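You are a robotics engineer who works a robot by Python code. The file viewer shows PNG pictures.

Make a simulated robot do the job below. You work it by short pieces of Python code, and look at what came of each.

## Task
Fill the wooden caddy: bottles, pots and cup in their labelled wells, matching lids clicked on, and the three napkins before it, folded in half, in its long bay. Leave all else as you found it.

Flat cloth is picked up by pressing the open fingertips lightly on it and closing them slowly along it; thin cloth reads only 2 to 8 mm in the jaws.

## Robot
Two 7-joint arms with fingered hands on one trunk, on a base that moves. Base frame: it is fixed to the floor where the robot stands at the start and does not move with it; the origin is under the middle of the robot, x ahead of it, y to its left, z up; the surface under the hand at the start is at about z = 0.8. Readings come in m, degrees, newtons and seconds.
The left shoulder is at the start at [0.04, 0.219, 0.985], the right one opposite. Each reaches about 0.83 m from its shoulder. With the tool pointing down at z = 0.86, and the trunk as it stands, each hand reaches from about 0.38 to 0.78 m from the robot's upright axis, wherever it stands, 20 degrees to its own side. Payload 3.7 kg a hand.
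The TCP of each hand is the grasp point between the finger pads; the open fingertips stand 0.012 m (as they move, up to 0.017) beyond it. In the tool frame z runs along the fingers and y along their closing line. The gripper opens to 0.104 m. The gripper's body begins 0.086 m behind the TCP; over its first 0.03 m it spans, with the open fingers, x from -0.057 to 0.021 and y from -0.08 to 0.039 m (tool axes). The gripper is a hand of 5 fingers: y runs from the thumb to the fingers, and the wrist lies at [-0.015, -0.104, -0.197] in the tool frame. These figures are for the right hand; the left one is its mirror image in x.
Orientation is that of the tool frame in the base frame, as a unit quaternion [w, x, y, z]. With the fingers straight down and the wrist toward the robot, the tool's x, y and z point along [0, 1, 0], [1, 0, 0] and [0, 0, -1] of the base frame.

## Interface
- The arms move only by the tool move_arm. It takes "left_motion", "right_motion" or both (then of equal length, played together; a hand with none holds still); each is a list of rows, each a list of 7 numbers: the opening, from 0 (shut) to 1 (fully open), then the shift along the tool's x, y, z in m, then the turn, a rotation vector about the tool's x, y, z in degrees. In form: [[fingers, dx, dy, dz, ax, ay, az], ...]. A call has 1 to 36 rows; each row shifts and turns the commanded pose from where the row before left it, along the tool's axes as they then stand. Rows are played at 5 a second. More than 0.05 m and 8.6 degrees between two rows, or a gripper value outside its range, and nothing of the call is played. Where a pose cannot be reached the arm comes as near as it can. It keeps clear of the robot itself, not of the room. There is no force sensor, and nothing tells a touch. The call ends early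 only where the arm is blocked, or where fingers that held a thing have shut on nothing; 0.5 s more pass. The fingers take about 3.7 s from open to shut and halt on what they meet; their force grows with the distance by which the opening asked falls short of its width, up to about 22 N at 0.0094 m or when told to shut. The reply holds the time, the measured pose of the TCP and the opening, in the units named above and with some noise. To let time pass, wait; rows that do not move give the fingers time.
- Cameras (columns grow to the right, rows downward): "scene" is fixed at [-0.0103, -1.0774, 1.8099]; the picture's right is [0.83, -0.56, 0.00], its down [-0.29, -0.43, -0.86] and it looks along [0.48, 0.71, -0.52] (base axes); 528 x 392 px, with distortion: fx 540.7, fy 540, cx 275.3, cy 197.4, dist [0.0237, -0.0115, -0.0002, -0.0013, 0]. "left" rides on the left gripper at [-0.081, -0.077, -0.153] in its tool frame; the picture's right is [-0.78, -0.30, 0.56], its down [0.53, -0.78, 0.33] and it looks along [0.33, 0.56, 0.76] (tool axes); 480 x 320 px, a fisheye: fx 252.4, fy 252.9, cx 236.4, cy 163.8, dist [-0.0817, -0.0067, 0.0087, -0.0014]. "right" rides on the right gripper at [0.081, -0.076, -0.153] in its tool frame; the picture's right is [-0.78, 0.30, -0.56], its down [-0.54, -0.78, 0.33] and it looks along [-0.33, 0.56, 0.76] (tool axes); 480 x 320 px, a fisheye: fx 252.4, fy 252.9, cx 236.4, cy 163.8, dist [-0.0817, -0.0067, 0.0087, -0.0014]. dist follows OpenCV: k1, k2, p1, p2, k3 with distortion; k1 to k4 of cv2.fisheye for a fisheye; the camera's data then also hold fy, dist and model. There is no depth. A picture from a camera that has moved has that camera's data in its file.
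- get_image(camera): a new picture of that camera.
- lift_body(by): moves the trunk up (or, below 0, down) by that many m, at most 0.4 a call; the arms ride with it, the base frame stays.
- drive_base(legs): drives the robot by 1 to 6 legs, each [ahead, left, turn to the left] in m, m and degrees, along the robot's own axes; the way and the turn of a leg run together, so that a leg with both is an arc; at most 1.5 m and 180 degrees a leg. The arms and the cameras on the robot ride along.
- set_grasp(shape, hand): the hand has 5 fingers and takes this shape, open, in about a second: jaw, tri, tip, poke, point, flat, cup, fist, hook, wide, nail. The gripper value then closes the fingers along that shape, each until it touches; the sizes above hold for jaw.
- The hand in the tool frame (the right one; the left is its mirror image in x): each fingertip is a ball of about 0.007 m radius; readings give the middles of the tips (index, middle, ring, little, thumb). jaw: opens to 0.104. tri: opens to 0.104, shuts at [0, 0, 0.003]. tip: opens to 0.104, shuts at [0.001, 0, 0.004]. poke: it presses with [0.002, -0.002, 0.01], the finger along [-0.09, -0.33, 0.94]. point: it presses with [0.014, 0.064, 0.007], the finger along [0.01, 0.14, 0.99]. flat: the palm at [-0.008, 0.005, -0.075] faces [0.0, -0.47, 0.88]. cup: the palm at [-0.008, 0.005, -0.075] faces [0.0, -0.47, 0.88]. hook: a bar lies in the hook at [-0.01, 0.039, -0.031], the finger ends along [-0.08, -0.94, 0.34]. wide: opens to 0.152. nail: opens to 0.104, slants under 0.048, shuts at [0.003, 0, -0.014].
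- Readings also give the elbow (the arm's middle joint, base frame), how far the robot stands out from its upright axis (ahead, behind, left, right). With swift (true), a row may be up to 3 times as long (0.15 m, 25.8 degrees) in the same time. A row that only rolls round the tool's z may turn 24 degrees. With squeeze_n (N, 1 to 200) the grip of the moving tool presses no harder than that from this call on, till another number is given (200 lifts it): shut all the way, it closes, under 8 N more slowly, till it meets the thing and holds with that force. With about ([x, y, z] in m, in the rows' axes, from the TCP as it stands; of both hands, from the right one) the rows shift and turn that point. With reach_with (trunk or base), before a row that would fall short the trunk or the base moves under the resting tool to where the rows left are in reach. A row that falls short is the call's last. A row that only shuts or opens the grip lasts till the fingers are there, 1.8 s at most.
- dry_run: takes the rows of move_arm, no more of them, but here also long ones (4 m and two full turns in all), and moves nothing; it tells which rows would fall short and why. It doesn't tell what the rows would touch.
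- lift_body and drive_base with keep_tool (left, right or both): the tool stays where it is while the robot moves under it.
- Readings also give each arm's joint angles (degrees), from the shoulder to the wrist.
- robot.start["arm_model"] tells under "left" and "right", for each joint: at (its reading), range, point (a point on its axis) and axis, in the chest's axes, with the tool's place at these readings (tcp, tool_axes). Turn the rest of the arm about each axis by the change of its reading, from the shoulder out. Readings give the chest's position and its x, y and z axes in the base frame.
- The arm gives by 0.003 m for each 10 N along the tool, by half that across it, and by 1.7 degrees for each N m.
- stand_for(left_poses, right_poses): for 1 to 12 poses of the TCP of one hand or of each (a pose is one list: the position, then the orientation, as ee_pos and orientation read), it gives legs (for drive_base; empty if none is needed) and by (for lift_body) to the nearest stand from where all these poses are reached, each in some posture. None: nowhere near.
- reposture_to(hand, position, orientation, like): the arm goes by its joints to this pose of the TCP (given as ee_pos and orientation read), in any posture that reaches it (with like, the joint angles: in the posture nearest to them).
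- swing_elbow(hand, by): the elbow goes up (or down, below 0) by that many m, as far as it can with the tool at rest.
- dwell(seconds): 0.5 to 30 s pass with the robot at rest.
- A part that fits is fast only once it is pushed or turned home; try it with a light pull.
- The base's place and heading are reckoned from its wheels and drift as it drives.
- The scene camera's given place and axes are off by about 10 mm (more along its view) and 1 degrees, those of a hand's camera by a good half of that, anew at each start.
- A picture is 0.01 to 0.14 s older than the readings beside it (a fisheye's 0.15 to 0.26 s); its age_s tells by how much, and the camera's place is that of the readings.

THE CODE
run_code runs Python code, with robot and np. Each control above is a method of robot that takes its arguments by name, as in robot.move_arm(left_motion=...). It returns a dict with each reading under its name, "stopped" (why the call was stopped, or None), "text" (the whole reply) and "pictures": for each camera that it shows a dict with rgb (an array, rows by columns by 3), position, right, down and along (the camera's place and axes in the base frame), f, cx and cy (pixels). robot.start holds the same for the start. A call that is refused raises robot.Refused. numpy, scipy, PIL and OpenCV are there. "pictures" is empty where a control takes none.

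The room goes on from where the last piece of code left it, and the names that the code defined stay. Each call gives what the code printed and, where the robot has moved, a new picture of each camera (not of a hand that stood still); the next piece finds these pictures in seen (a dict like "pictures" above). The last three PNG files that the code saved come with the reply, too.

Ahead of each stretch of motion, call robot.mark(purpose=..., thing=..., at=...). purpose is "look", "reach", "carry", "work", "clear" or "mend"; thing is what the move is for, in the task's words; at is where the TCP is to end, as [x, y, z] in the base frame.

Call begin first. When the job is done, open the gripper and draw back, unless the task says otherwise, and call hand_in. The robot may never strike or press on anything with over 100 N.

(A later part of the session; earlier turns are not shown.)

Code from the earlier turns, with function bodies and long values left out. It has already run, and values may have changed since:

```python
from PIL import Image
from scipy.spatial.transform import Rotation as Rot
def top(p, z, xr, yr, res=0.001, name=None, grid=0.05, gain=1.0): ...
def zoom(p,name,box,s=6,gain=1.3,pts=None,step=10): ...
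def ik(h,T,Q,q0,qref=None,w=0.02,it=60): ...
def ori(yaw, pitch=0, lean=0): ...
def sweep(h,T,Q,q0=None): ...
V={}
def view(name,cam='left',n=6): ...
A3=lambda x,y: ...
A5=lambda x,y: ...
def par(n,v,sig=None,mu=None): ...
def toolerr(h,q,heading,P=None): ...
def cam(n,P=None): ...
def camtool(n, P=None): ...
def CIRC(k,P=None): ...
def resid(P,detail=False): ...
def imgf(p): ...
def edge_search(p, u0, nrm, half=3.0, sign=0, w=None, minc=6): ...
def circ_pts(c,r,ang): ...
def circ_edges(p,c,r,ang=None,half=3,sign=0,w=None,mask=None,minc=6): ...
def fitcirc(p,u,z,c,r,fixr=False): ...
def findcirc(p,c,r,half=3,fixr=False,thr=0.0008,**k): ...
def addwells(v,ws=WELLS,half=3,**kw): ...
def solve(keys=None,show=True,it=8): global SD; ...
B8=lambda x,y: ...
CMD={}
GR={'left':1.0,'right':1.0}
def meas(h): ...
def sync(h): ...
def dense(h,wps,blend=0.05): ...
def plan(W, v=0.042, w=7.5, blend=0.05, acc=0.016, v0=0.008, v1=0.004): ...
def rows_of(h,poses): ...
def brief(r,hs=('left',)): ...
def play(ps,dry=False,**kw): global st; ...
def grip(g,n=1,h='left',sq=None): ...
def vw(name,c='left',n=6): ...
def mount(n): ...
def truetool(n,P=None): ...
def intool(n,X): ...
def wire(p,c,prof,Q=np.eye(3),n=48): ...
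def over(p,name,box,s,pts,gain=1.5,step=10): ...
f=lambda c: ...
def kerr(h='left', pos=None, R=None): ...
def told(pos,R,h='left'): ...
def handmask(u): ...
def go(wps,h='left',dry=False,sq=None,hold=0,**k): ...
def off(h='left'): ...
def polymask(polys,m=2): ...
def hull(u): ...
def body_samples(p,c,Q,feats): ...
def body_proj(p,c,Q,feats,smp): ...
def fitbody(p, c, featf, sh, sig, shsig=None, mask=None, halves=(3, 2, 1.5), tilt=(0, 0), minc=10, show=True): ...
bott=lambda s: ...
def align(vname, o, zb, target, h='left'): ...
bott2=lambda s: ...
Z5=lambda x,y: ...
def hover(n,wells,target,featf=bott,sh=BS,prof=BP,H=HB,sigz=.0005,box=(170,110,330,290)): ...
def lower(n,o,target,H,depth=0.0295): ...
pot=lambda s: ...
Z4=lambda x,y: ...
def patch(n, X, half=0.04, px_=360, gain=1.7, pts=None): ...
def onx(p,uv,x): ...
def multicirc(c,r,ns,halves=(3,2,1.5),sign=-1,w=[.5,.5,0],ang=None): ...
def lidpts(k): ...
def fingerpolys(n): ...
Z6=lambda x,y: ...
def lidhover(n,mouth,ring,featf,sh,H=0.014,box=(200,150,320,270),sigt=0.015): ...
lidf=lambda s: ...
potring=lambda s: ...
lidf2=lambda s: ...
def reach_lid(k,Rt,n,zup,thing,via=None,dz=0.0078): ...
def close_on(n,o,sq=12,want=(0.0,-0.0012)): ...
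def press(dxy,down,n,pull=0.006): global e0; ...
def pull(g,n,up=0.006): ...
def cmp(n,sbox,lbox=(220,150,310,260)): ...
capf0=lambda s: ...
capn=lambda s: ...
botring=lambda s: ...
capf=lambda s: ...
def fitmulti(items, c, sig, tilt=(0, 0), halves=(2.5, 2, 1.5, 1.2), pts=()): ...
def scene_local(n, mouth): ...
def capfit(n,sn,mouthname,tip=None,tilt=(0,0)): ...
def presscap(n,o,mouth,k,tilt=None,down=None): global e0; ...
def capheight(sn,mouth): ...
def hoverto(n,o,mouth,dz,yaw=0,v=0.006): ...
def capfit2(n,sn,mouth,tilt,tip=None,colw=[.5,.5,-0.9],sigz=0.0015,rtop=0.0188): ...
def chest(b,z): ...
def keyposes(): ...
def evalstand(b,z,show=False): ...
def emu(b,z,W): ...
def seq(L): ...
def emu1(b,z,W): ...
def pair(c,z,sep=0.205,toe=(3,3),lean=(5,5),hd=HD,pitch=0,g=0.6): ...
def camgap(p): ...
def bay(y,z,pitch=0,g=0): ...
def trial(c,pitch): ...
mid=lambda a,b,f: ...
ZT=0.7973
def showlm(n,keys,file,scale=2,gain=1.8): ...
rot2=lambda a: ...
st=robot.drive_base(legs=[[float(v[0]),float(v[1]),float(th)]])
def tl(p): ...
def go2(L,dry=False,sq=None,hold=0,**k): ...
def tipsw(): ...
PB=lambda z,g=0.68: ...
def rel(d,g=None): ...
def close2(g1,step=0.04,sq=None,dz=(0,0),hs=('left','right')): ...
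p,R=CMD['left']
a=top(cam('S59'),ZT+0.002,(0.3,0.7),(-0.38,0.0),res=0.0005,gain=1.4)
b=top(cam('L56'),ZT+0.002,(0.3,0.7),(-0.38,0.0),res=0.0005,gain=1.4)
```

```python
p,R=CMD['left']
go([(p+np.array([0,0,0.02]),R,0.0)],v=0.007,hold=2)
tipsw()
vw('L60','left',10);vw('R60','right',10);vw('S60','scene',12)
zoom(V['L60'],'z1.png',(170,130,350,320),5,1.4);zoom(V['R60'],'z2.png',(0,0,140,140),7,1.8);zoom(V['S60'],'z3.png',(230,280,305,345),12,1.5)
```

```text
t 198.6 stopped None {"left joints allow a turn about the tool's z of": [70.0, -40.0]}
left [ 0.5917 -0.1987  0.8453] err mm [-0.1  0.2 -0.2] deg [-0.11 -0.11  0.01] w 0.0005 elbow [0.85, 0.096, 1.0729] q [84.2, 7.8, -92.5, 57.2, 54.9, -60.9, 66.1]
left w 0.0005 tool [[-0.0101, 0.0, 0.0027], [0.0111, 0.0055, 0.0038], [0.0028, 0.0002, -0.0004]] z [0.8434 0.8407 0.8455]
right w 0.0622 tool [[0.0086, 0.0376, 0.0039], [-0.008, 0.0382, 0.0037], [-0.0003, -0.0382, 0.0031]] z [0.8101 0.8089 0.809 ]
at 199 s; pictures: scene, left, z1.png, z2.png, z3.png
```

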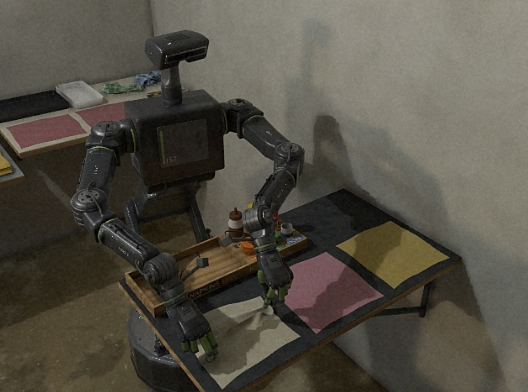

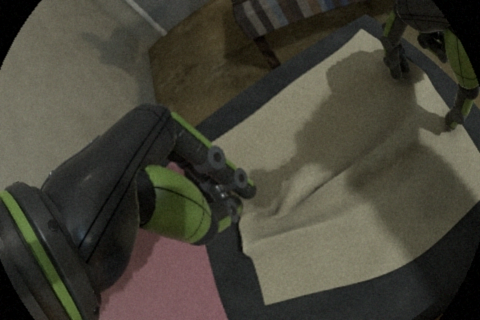

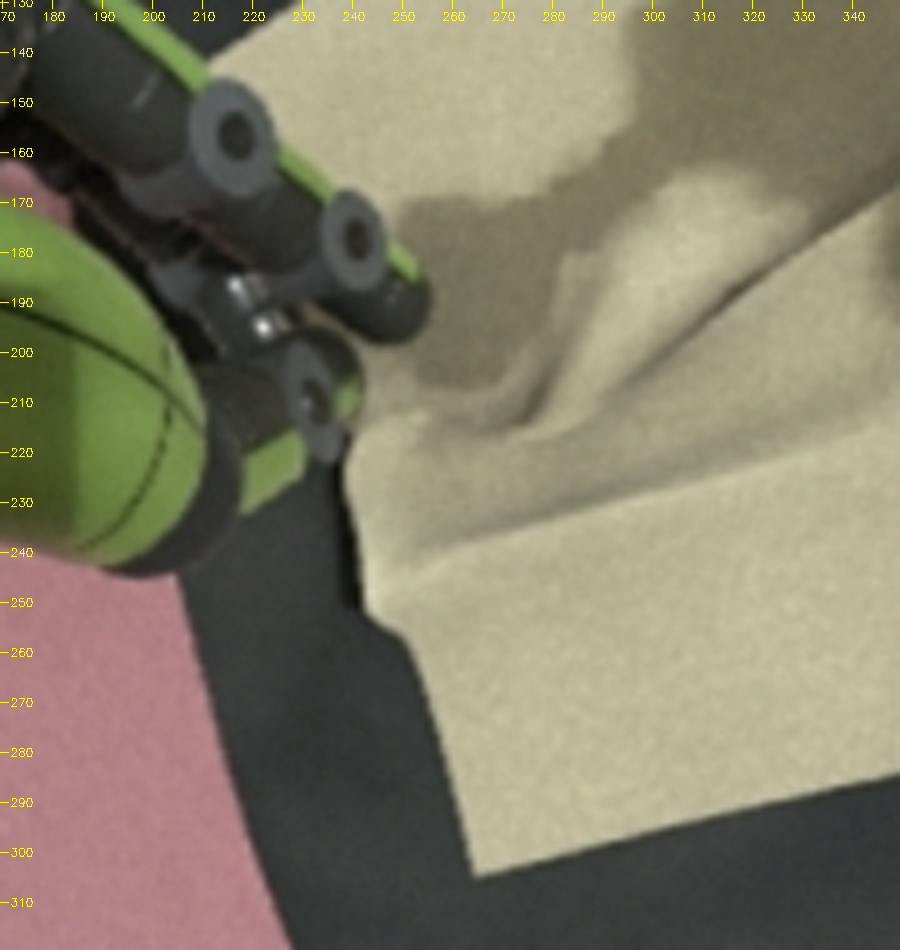

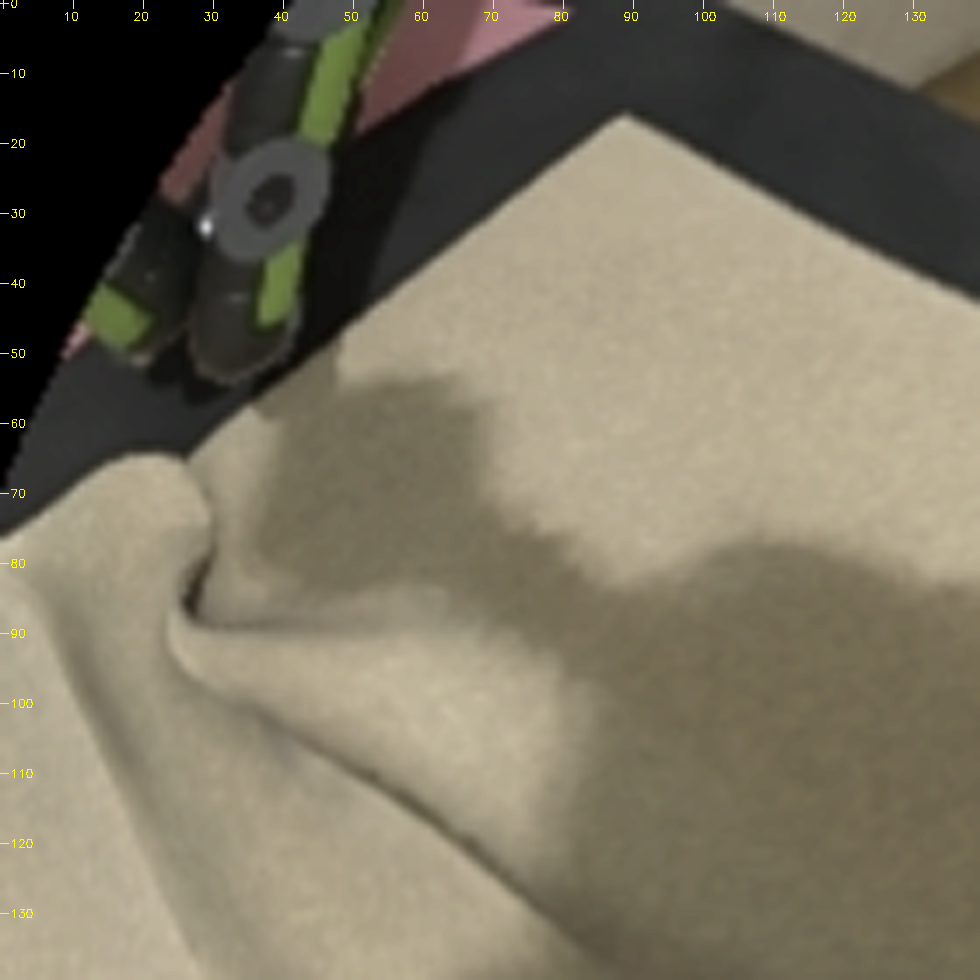

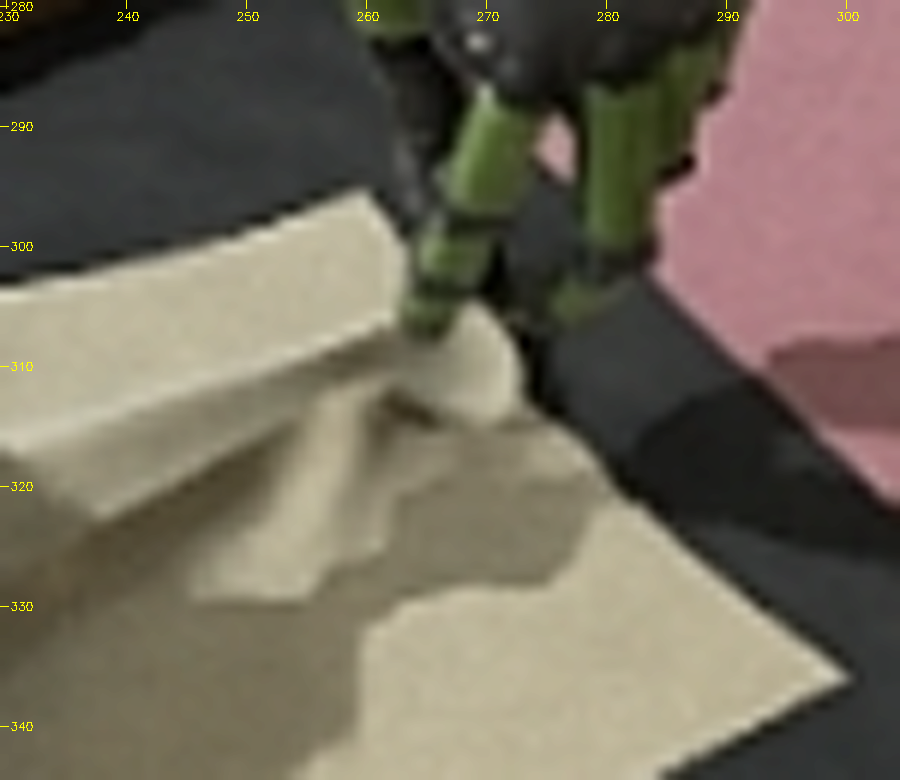

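```python
ims=[top(cam(n),ZT+0.008,(0.5,0.68),(-0.33,-0.09),res=0.0003,gain=g,grid=0.02) for n,g in (('L60',1.3),('R60',1.8),('S60',1.4))]
Image.fromarray(np.hstack(ims)).save('t.png')
ims=[top(cam(n),ZT+0.002,(0.33,0.51),(-0.35,-0.07),res=0.00035,gain=g,grid=0.02) for n,g in (('L60',1.5),('R60',2.0),('S60',1.5))]
Image.fromarray(np.hstack(ims)).save('t2.png')
```

```text
at 199 s; pictures: t.png, t2.png
```

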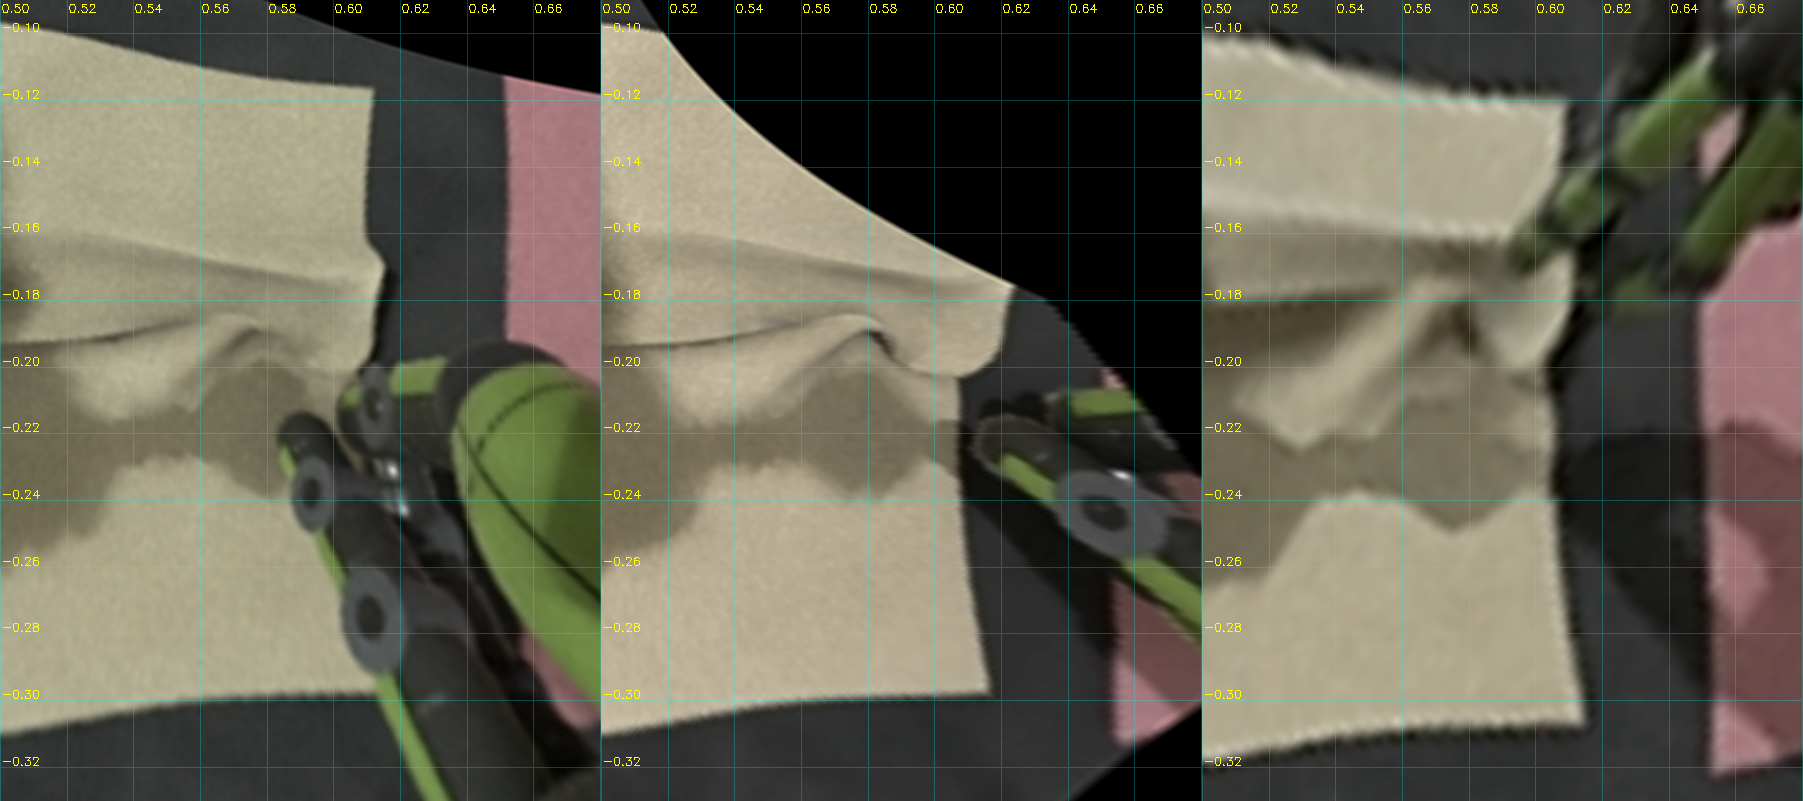

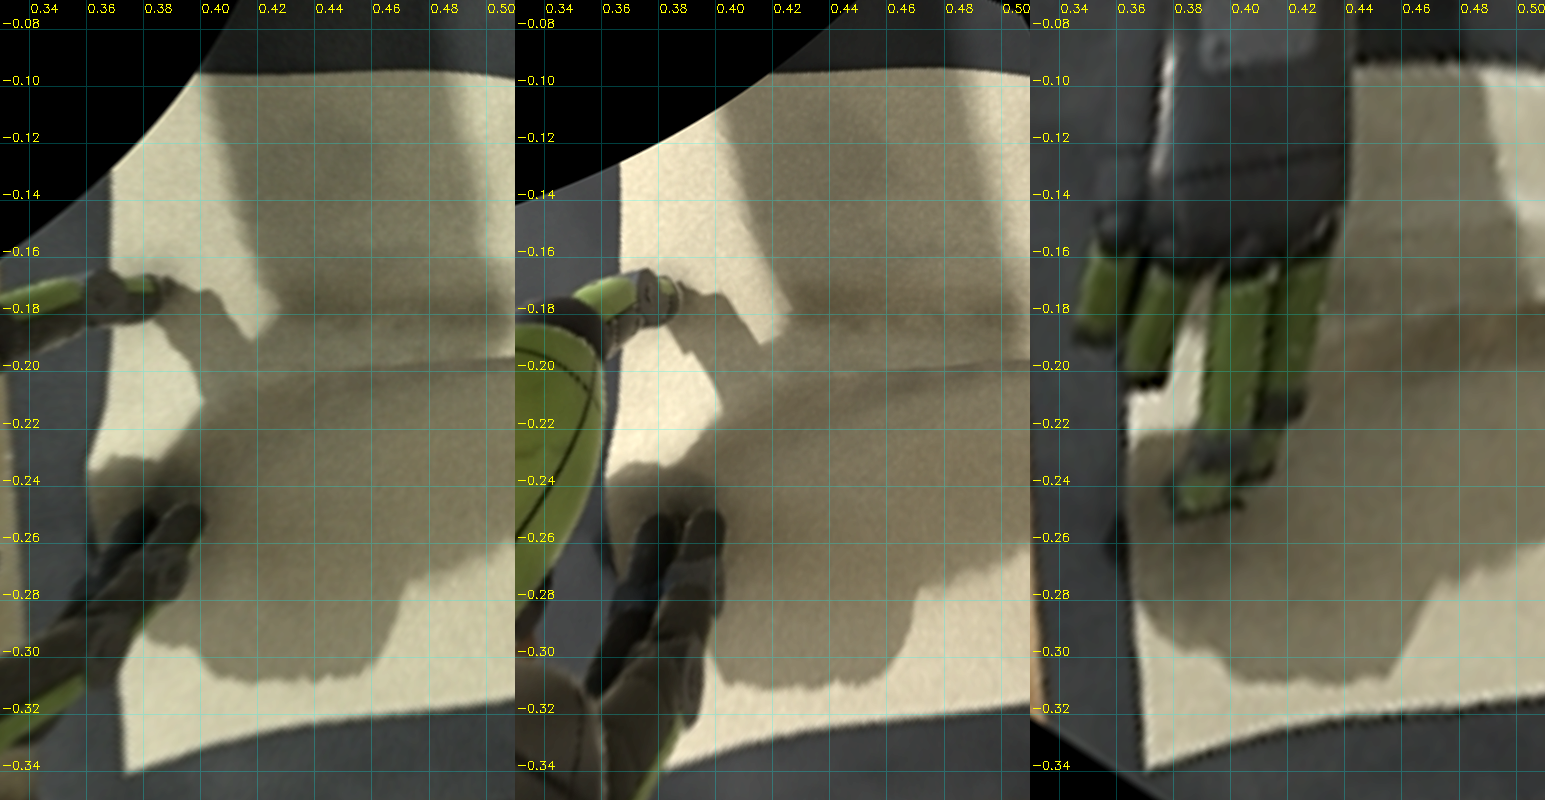

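```python
pl,Rl=CMD['left'];pr,Rr=CMD['right']
ZL,ZR=0.8085,0.8127
tgt=np.array([0.5935,-0.184,ZL-0.0012])
robot.mark(purpose="mend", thing="beige napkin", at=[float(x) for x in tgt])
ps=plan({'left':[((0.5935,-0.186,0.835),Rl,0.52),((0.5935,-0.184,0.822),Rl,0.52),(tgt,Rl,0.52)]},v=[0.004,0.004,0.003])
play(ps,squeeze_n=8);tipsw()
n=14
ps={'left':[(tgt,Rl,0.52+0.48*min(1,(i+1)/12)) for i in range(n)],'right':[(pr,Rr,0.6+0.12*min(1,(i+1)/12)) for i in range(n)]}
play(ps);tipsw()
vw('L61','left',8);vw('R61','right',8)
a=top(cam('L61'),ZT+0.002,(0.3,0.7),(-0.38,0.0),res=0.0005,gain=1.4);b=top(cam('R61'),ZT+0.002,(0.3,0.7),(-0.38,0.0),res=0.0005,gain=1.8)
Image.fromarray(np.hstack([a,b])).save('t.png')
```

```text
t 201.4 stopped None {"left joints allow a turn about the tool's z of": [70.0, -50.0]}
left [ 0.5931 -0.1841  0.809 ] err mm [-0.4 -0.1  1.7] deg [-0.23  0.    0.01] w 0.0542 elbow [0.8582, 0.098, 1.0529] q [80.6, 9.2, -93.7, 60.8, 50.3, -59.5, 70.7]
left w 0.0542 tool [[-0.0092, 0.0339, 0.0033], [0.0081, 0.0342, 0.0041], [0.0, -0.0348, 0.0033]] z [0.807  0.8048 0.8051]
right w 0.063 tool [[0.0086, 0.0376, 0.0039], [-0.0097, 0.0375, 0.0034], [-0.0001, -0.0397, 0.0028]] z [0.8103 0.8092 0.8095]
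t 205.5 stopped None {"left joints allow a turn about the tool's z of": [70.0, -50.0], "right joints allow a turn about the tool's z of": [70.0, -30.0]}
left [ 0.5932 -0.1841  0.8072] err mm [-0.3 -0.1 -0.1] deg [-0.23  0.    0.01] w 0.099 elbow [0.858, 0.099, 1.052] q [80.5, 9.2, -93.8, 60.7, 50.3, -59.4, 70.7]
right [ 0.3872 -0.2121  0.8125] err mm [ 0.2 -0.5  0.3] deg [-0.11 -0.01  0.  ] w 0.075 elbow [0.2699, 0.1748, 1.0521] q [79.4, 26.4, -88.1, 50.0, 79.1, -43.7, 16.8]
left w 0.099 tool [[-0.0081, 0.0546, 0.0034], [0.0089, 0.0607, 0.0028], [0.0004, -0.0597, 0.0014]] z [0.8053 0.8047 0.8048]
right w 0.075 tool [[0.0086, 0.0438, 0.0031], [-0.0087, 0.0448, 0.0042], [-0.0003, -0.0454, 0.0025]] z [0.8109 0.8083 0.8092]
at 206 s; pictures: scene, right, left, t.png
```

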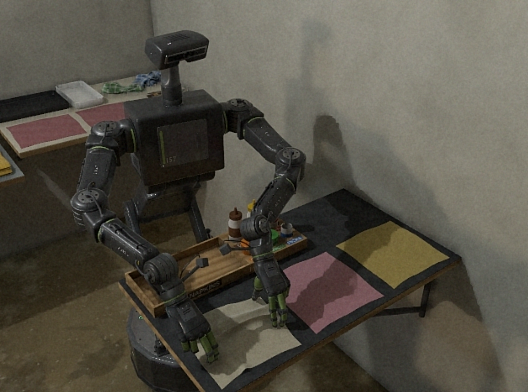

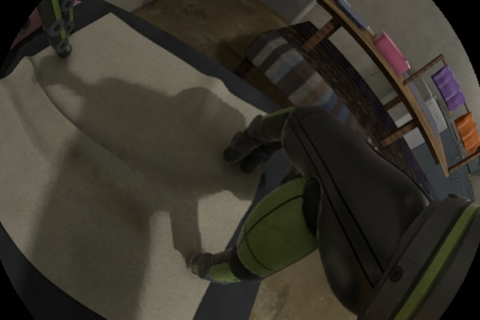

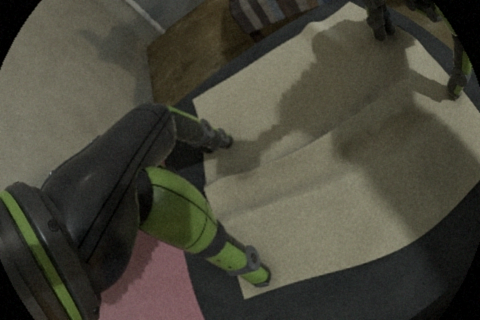

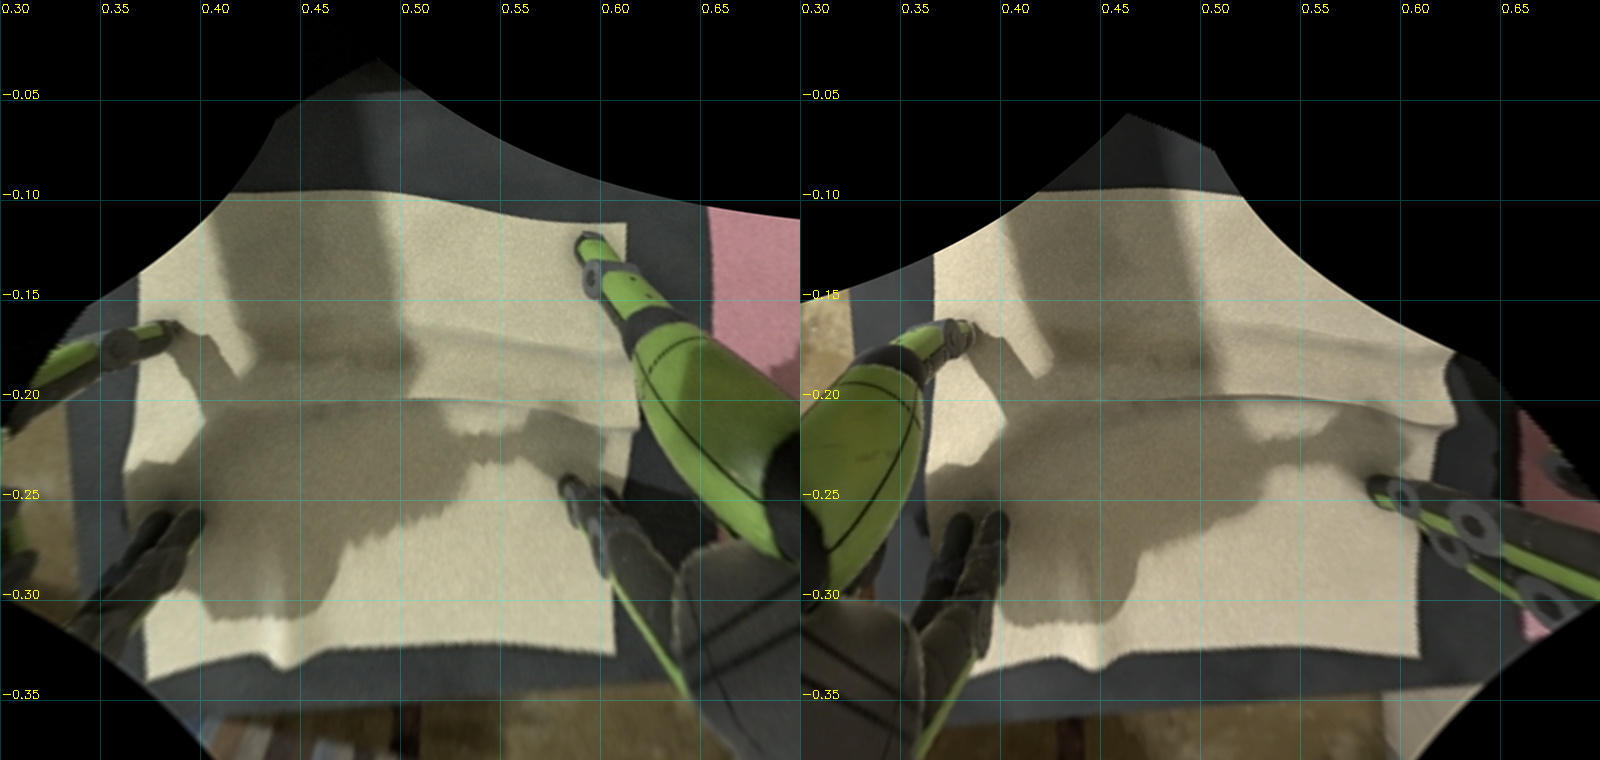

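```python
def pivot(h,tip,dpitch,d=(0,0,0),pose=None):
    p,R=pose or CMD[h];t=p+R@np.array(tip);ax=np.cross(R[:,1],[0,0,1]);ax/=np.linalg.norm(ax)
    dR=Rot.from_rotvec(ax*np.radians(dpitch)).as_matrix();return t+dR@(p-t)+np.array(d,float),dR@R
tL=st['left_fingertips'][4];tR=st['right_fingertips'][4]
a={'left':pivot('left',tL,7,(0,0,-0.002)),'right':pivot('right',tR,6,(0,0,-0.002))}
print({h:(a[h][0],a[h][0]+a[h][1]@np.array(st[h+'_fingertips'][1])) for h in a})
A_={h:(*a[h],GR[h]) for h in a}
B_={'left':(a['left'][0]+[-0.003,0.037,0],a['left'][1],GR['left']),'right':(a['right'][0]+[-0.001,0.013,0],a['right'][1],GR['right'])}
robot.mark(purpose="mend", thing="beige napkin", at=[float(x) for x in B_['left'][0]])
go2([A_,B_],v=[0.004,0.008],w=3,blend=0,hold=1);tipsw()
vw('L62','left',8);vw('R62','right',8)
a=top(cam('L62'),ZT+0.002,(0.3,0.7),(-0.38,0.0),res=0.0005,gain=1.4);b=top(cam('R62'),ZT+0.002,(0.3,0.7),(-0.38,0.0),res=0.0005,gain=1.8)
Image.fromarray(np.hstack([a,b])).save('t.png')
```

```text
{'left': (array([ 0.5935, -0.1833,  0.8126]), array([ 0.6018, -0.244 ,  0.8172])), 'right': (array([ 0.3869, -0.211 ,  0.8149]), array([ 0.3835, -0.2567,  0.8153]))}
camgap 0.0737 rows 10
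t 208.0 stopped None {"left joints allow a turn about the tool's z of": [50.0, -70.0], "right joints allow a turn about the tool's z of": [90.0, -10.0]}
left [ 0.5904 -0.1466  0.812 ] err mm [-0.1 -0.3 -0.6] deg [ 0.11 -0.02 -0.07] w 0.1003 elbow [0.8861, 0.1, 1.0539] q [81.1, 14.3, -97.8, 78.4, 38.1, -64.2, 86.7]
right [ 0.3866 -0.199   0.8173] err mm [ 0.7 -1.   2.4] deg [-0.09 -0.04 -0.03] w 0.075 elbow [0.2359, 0.1959, 1.0508] q [78.6, 33.6, -89.5, 63.5, 69.0, -38.0, 28.8]
left w 0.1003 tool [[-0.0081, 0.0546, 0.0034], [0.0095, 0.0583, 0.0039], [0.0001, -0.0634, 0.0]] z [0.8165 0.8151 0.8036]
right w 0.075 tool [[0.0086, 0.0438, 0.0031], [-0.0087, 0.0448, 0.0042], [0.0002, -0.0463, 0.003]] z [0.8203 0.8178 0.8088]
at 208 s; pictures: scene, right, left, t.png
```

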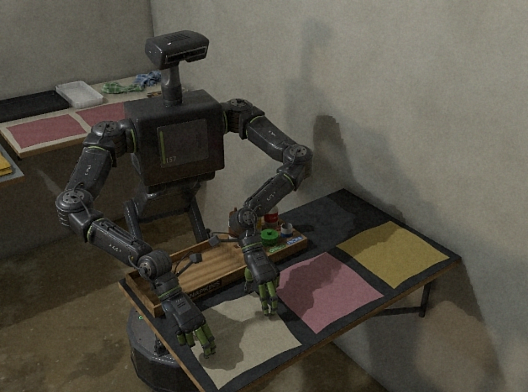

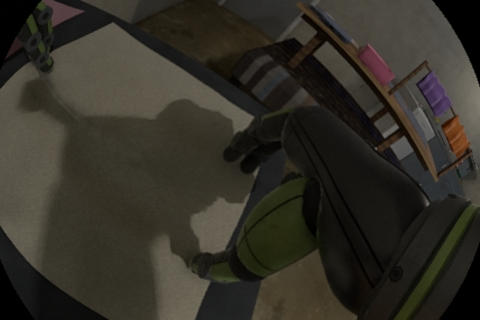

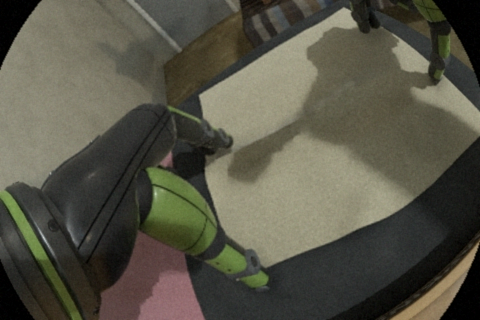

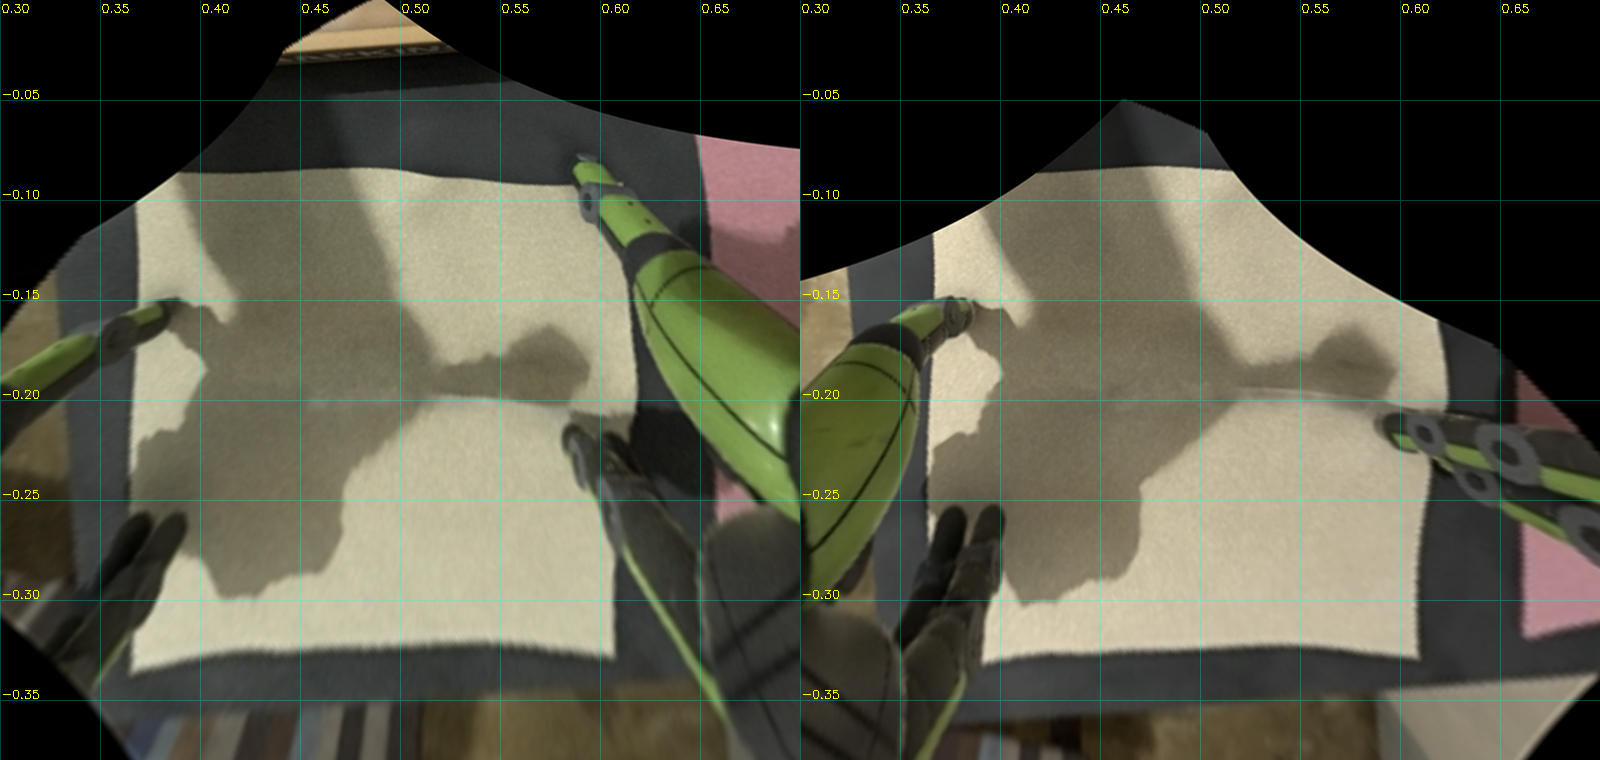

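```python
def pinchpose(xl,yl,xr,yr,z,g,pitch=2.0,hd=None):
    hd=np.degrees(np.arctan2(yl-yr,xl-xr))-90 if hd is None else hd
    o=tl(pair((0,0),0.8,hd=hd,pitch=pitch))  if False else None
    Rl=told((xl,yl,0.81),ori(hd-3,pitch,-5),'left')[1];Rr=told((xr,yr,0.81),ori(hd+3,pitch,5),'right')[1]
    return {'left':(np.array([xl,yl,ZL+z]),Rl,g),'right':(np.array([xr,yr,ZR+z]),Rr,g)}
ZL,ZR=0.8085,0.8125
PP=lambda z,g=0.42:pinchpose(0.594,-0.209,0.389,-0.209,z,g)
up={h:(CMD[h][0]+[0,-0.004,0.018],CMD[h][1],0.42 if h=='right' else 0.42) for h in CMD}
up0={h:(CMD[h][0]+[0,0,0.008],CMD[h][1],GR[h]) for h in CMD}
robot.mark(purpose="reach", thing="beige napkin", at=[float(x) for x in PP(0)['left'][0]])
go2([up0,up,PP(0.022)],v=0.008,w=3,blend=0.01,hold=2);tipsw()
go2([PP(0.004),PP(-0.0012)],v=[0.008,0.003],hold=1);tipsw()
vw('L63','left',8);vw('R63','right',8)
a=top(cam('L63'),ZT+0.002,(0.3,0.7),(-0.38,0.0),res=0.0005,gain=1.4);b=top(cam('R63'),ZT+0.002,(0.3,0.7),(-0.38,0.0),res=0.0005,gain=1.8)
Image.fromarray(np.hstack([a,b])).save('t.png')
```

```text
camgap 0.0682 rows 12
t 210.5 stopped None {"left joints allow a turn about the tool's z of": [60.0, -40.0], "right joints allow a turn about the tool's z of": [70.0, -40.0]}
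left [ 0.5933 -0.2091  0.8308] err mm [-0.7 -0.1  0.3] deg [ 0.08 -0.12  0.16] w 0.044 elbow [0.8479, 0.0971, 1.0662] q [82.8, 7.4, -93.6, 54.4, 54.6, -56.1, 63.0]
right [ 0.3891 -0.2088  0.834 ] err mm [ 0.1  0.2 -0.5] deg [ 0.01 -0.03 -0.06] w 0.044 elbow [0.2588, 0.1799, 1.063] q [81.3, 28.7, -88.5, 56.3, 73.3, -45.5, 26.7]
left w 0.044 tool [[-0.0097, 0.03, 0.0041], [0.0093, 0.0293, 0.0044], [0.0005, -0.0293, 0.0033]] z [0.8285 0.8268 0.8264]
right w 0.044 tool [[0.0078, 0.0277, 0.0044], [-0.0088, 0.0289, 0.003], [-0.0001, -0.0286, 0.0025]] z [0.8313 0.8312 0.8305]
camgap 0.0682 rows 6
t 212.0 stopped None {"left joints allow a turn about the tool's z of": [50.0, -40.0], "right joints allow a turn about the tool's z of": [70.0, -30.0]}
left [ 0.5942 -0.2088  0.8098] err mm [0.2 0.2 2.5] deg [-0.04 -0.12  0.17] w 0.044 elbow [0.844, 0.099, 1.0532] q [80.6, 6.7, -93.8, 52.4, 53.1, -54.0, 63.2]
right [ 0.3891 -0.209   0.813 ] err mm [0.1 0.  1.7] deg [ 0.01 -0.15 -0.05] w 0.0442 elbow [0.2631, 0.1791, 1.0521] q [79.0, 27.8, -88.3, 54.3, 72.7, -43.4, 25.9]
left w 0.044 tool [[-0.0097, 0.03, 0.0041], [0.0093, 0.0293, 0.0044], [-0.0001, -0.0291, 0.0031]] z [0.8076 0.8058 0.8056]
right w 0.0442 tool [[0.0078, 0.0277, 0.0044], [-0.0088, 0.0289, 0.003], [-0.0001, -0.0286, 0.0025]] z [0.8103 0.8102 0.8095]
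at 212 s; pictures: scene, right, left, t.png
```

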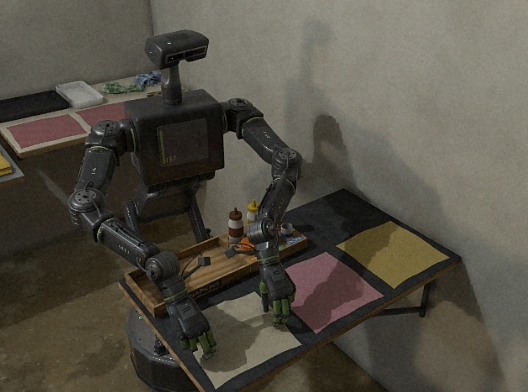

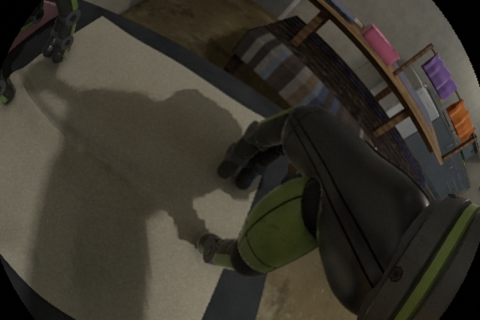

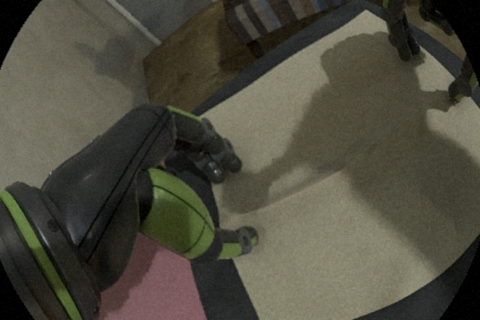

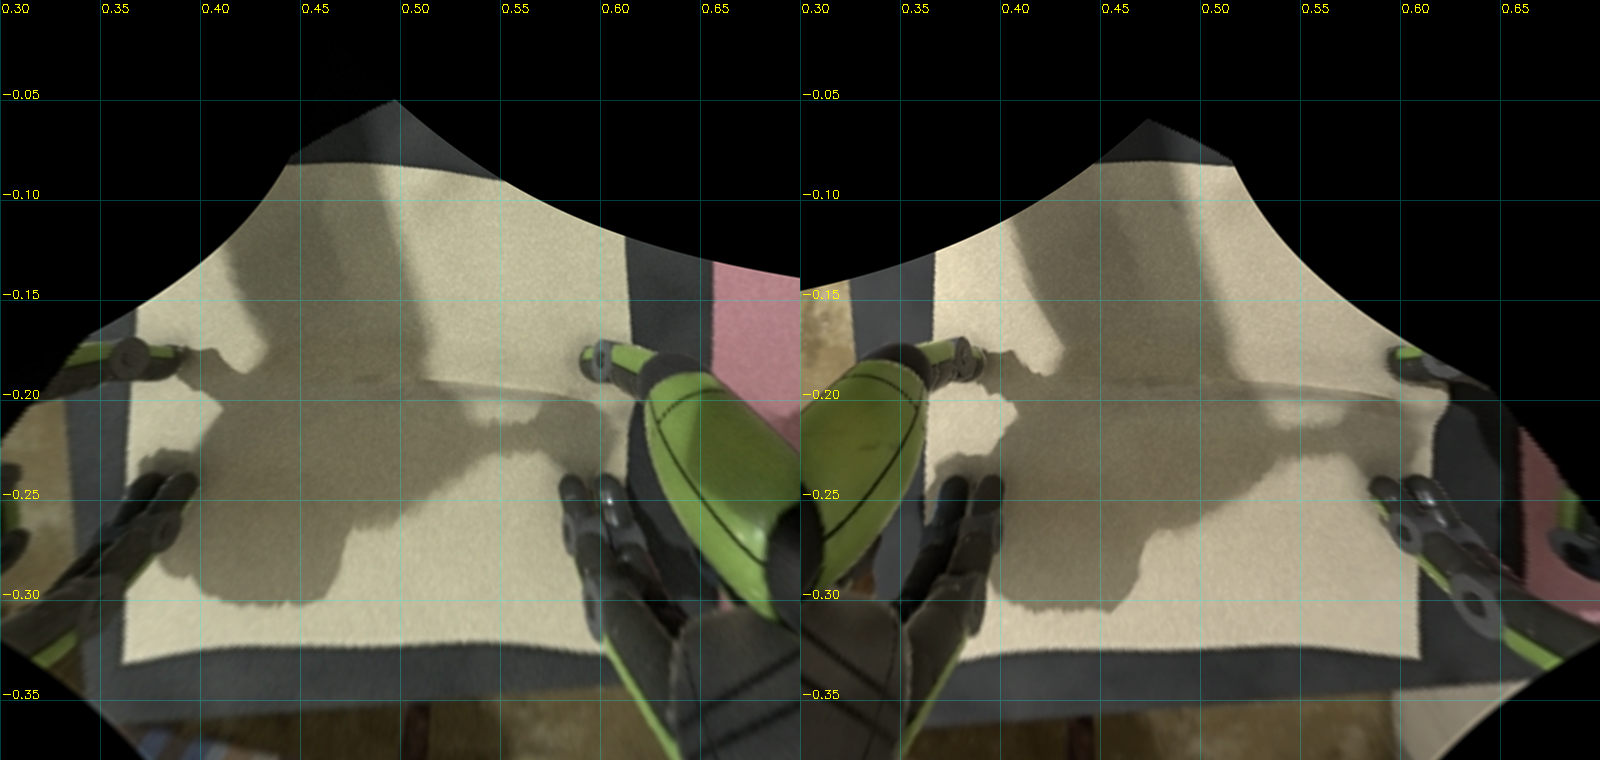

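```python
def PP(z,gl=0.255,gr=0.35):
    o=pinchpose(0.594,-0.199,0.389,-0.195,z,0,hd=-90);return {'left':(*o['left'][:2],gl),'right':(*o['right'][:2],gr)}
up={h:(CMD[h][0]+[0,0.002,0.008],CMD[h][1],0.42) for h in CMD}
robot.mark(purpose="reach", thing="beige napkin", at=[float(x) for x in PP(0)['left'][0]])
go2([up,PP(0.007),PP(-0.0007)],v=0.004,blend=0.003,hold=1);tipsw()
vw('L64','left',8);vw('R64','right',8)
a=top(cam('L64'),ZT+0.002,(0.3,0.7),(-0.38,0.0),res=0.0005,gain=1.4);b=top(cam('R64'),ZT+0.002,(0.3,0.7),(-0.38,0.0),res=0.0005,gain=1.8)
Image.fromarray(np.hstack([a,b])).save('t.png')
```

```text
camgap 0.0682 rows 8
t 214.0 stopped None {"left joints allow a turn about the tool's z of": [60.0, -40.0], "right joints allow a turn about the tool's z of": [80.0, -40.0]}
left [ 0.5942 -0.1993  0.8089] err mm [ 0.2 -0.3  1.1] deg [-0.02 -0.13  0.28] w 0.0272 elbow [0.8531, 0.0981, 1.052] q [80.5, 8.3, -93.9, 56.6, 51.4, -55.5, 65.9]
right [ 0.3889 -0.1952  0.8132] err mm [-0.1 -0.2  1.4] deg [ 0.12 -0.15 -0.05] w 0.0377 elbow [0.249, 0.1869, 1.056] q [79.9, 30.8, -90.6, 60.2, 71.1, -43.3, 30.5]
left w 0.0272 tool [[-0.0089, 0.02, 0.0044], [0.0091, 0.0196, 0.0038], [-0.0014, -0.0196, 0.0023]] z [0.806  0.8052 0.806 ]
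right w 0.0377 tool [[0.0086, 0.0243, 0.0042], [-0.009, 0.0249, 0.0034], [-0.0009, -0.0262, 0.0033]] z [0.8106 0.8098 0.809 ]
at 214 s; pictures: scene, right, left, t.png
```

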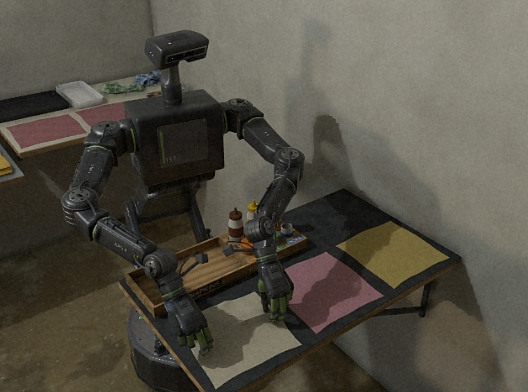

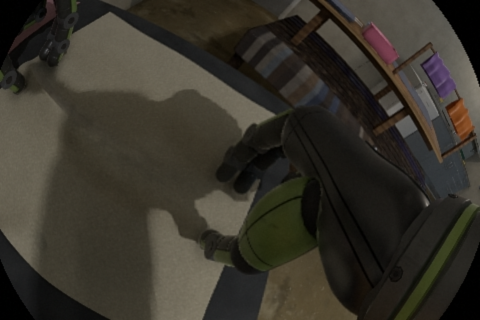

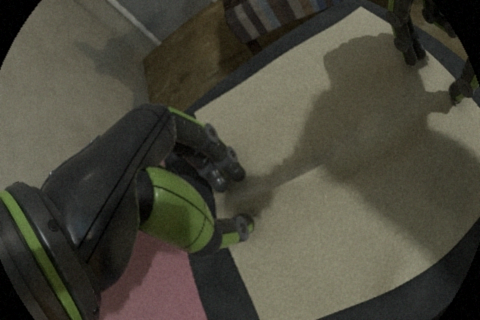

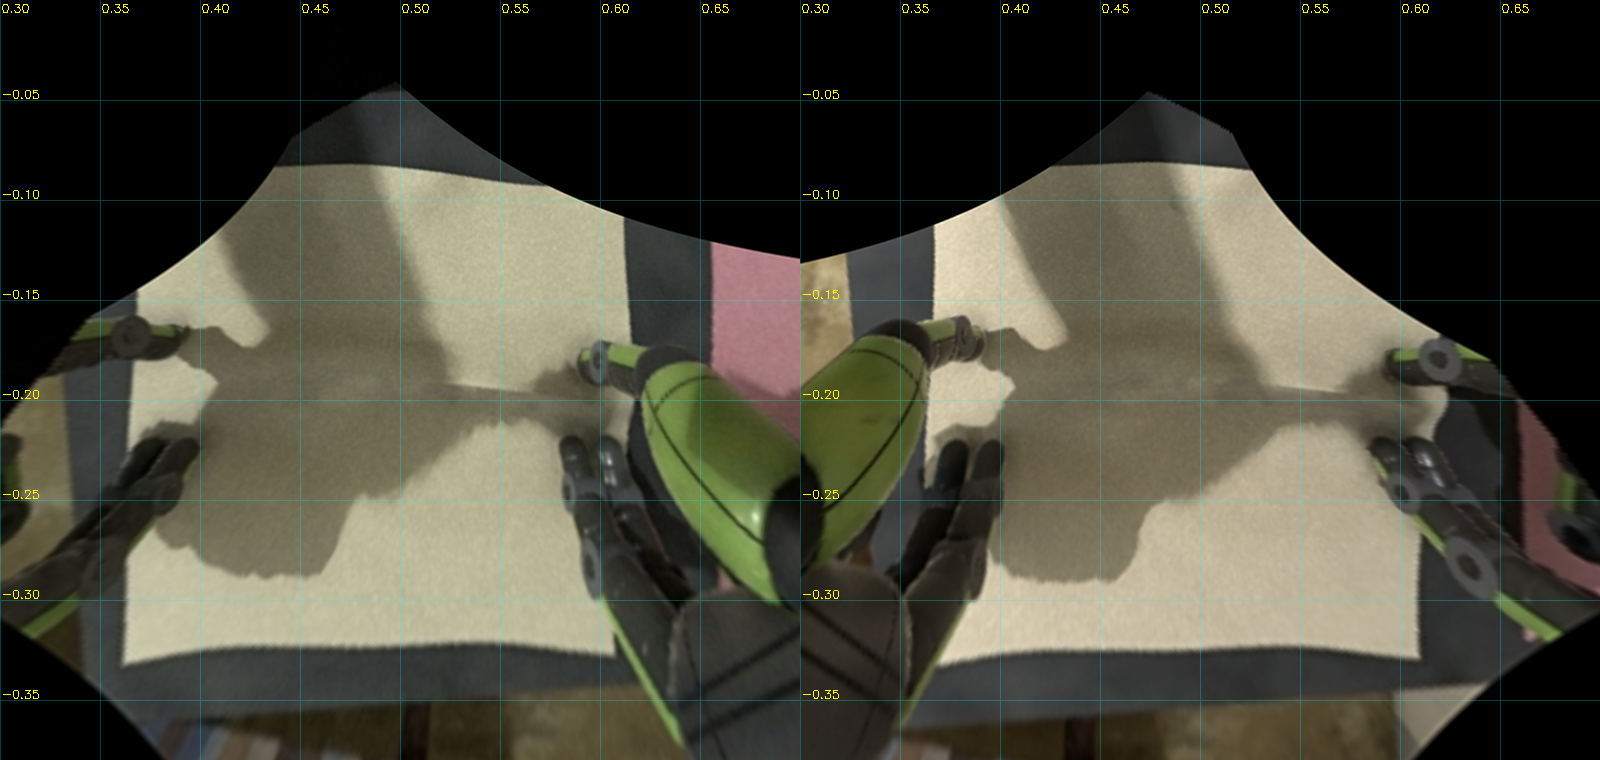

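```python
robot.mark(purpose="work", thing="beige napkin", at=[float(x) for x in CMD['left'][0]])
n=11
ps={h:[(CMD[h][0],CMD[h][1],max(0,GR[h]*(1-(i+1)/9))) for i in range(n)] for h in ('left','right')}
play(ps,squeeze_n=8);tipsw()
vw('L65','left',8);vw('R65','right',8)
zoom(V['L65'],'z1.png',(170,130,350,320),4,1.5);zoom(V['R65'],'z2.png',(130,130,310,320),4,2.2)
```

```text
t 218.6 stopped None {"left joints allow a turn about the tool's z of": [60.0, -40.0], "right joints allow a turn about the tool's z of": [80.0, -40.0]}
left [ 0.5941 -0.1991  0.8081] err mm [ 0.1 -0.1  0.3] deg [-0.02 -0.13  0.28] w 0.0075 elbow [0.854, 0.0992, 1.0519] q [80.5, 8.4, -93.9, 56.8, 51.3, -55.5, 66.1]
right [ 0.3889 -0.1952  0.8123] err mm [-0.1 -0.2  0.5] deg [ 0.01 -0.04 -0.06] w 0.0125 elbow [0.248, 0.1869, 1.056] q [79.8, 31.0, -90.7, 60.6, 70.7, -43.2, 30.9]
left w 0.0075 tool [[-0.0085, 0.0069, 0.0036], [0.0091, 0.0092, 0.0021], [-0.0009, -0.0074, 0.0014]] z [0.8054 0.8057 0.8065]
right w 0.0125 tool [[0.008, 0.0095, 0.0017], [-0.0082, 0.011, 0.0018], [0.0009, -0.006, -0.0003]] z [0.8116 0.8102 0.8125]
at 219 s; pictures: scene, right, left, z1.png, z2.png
```

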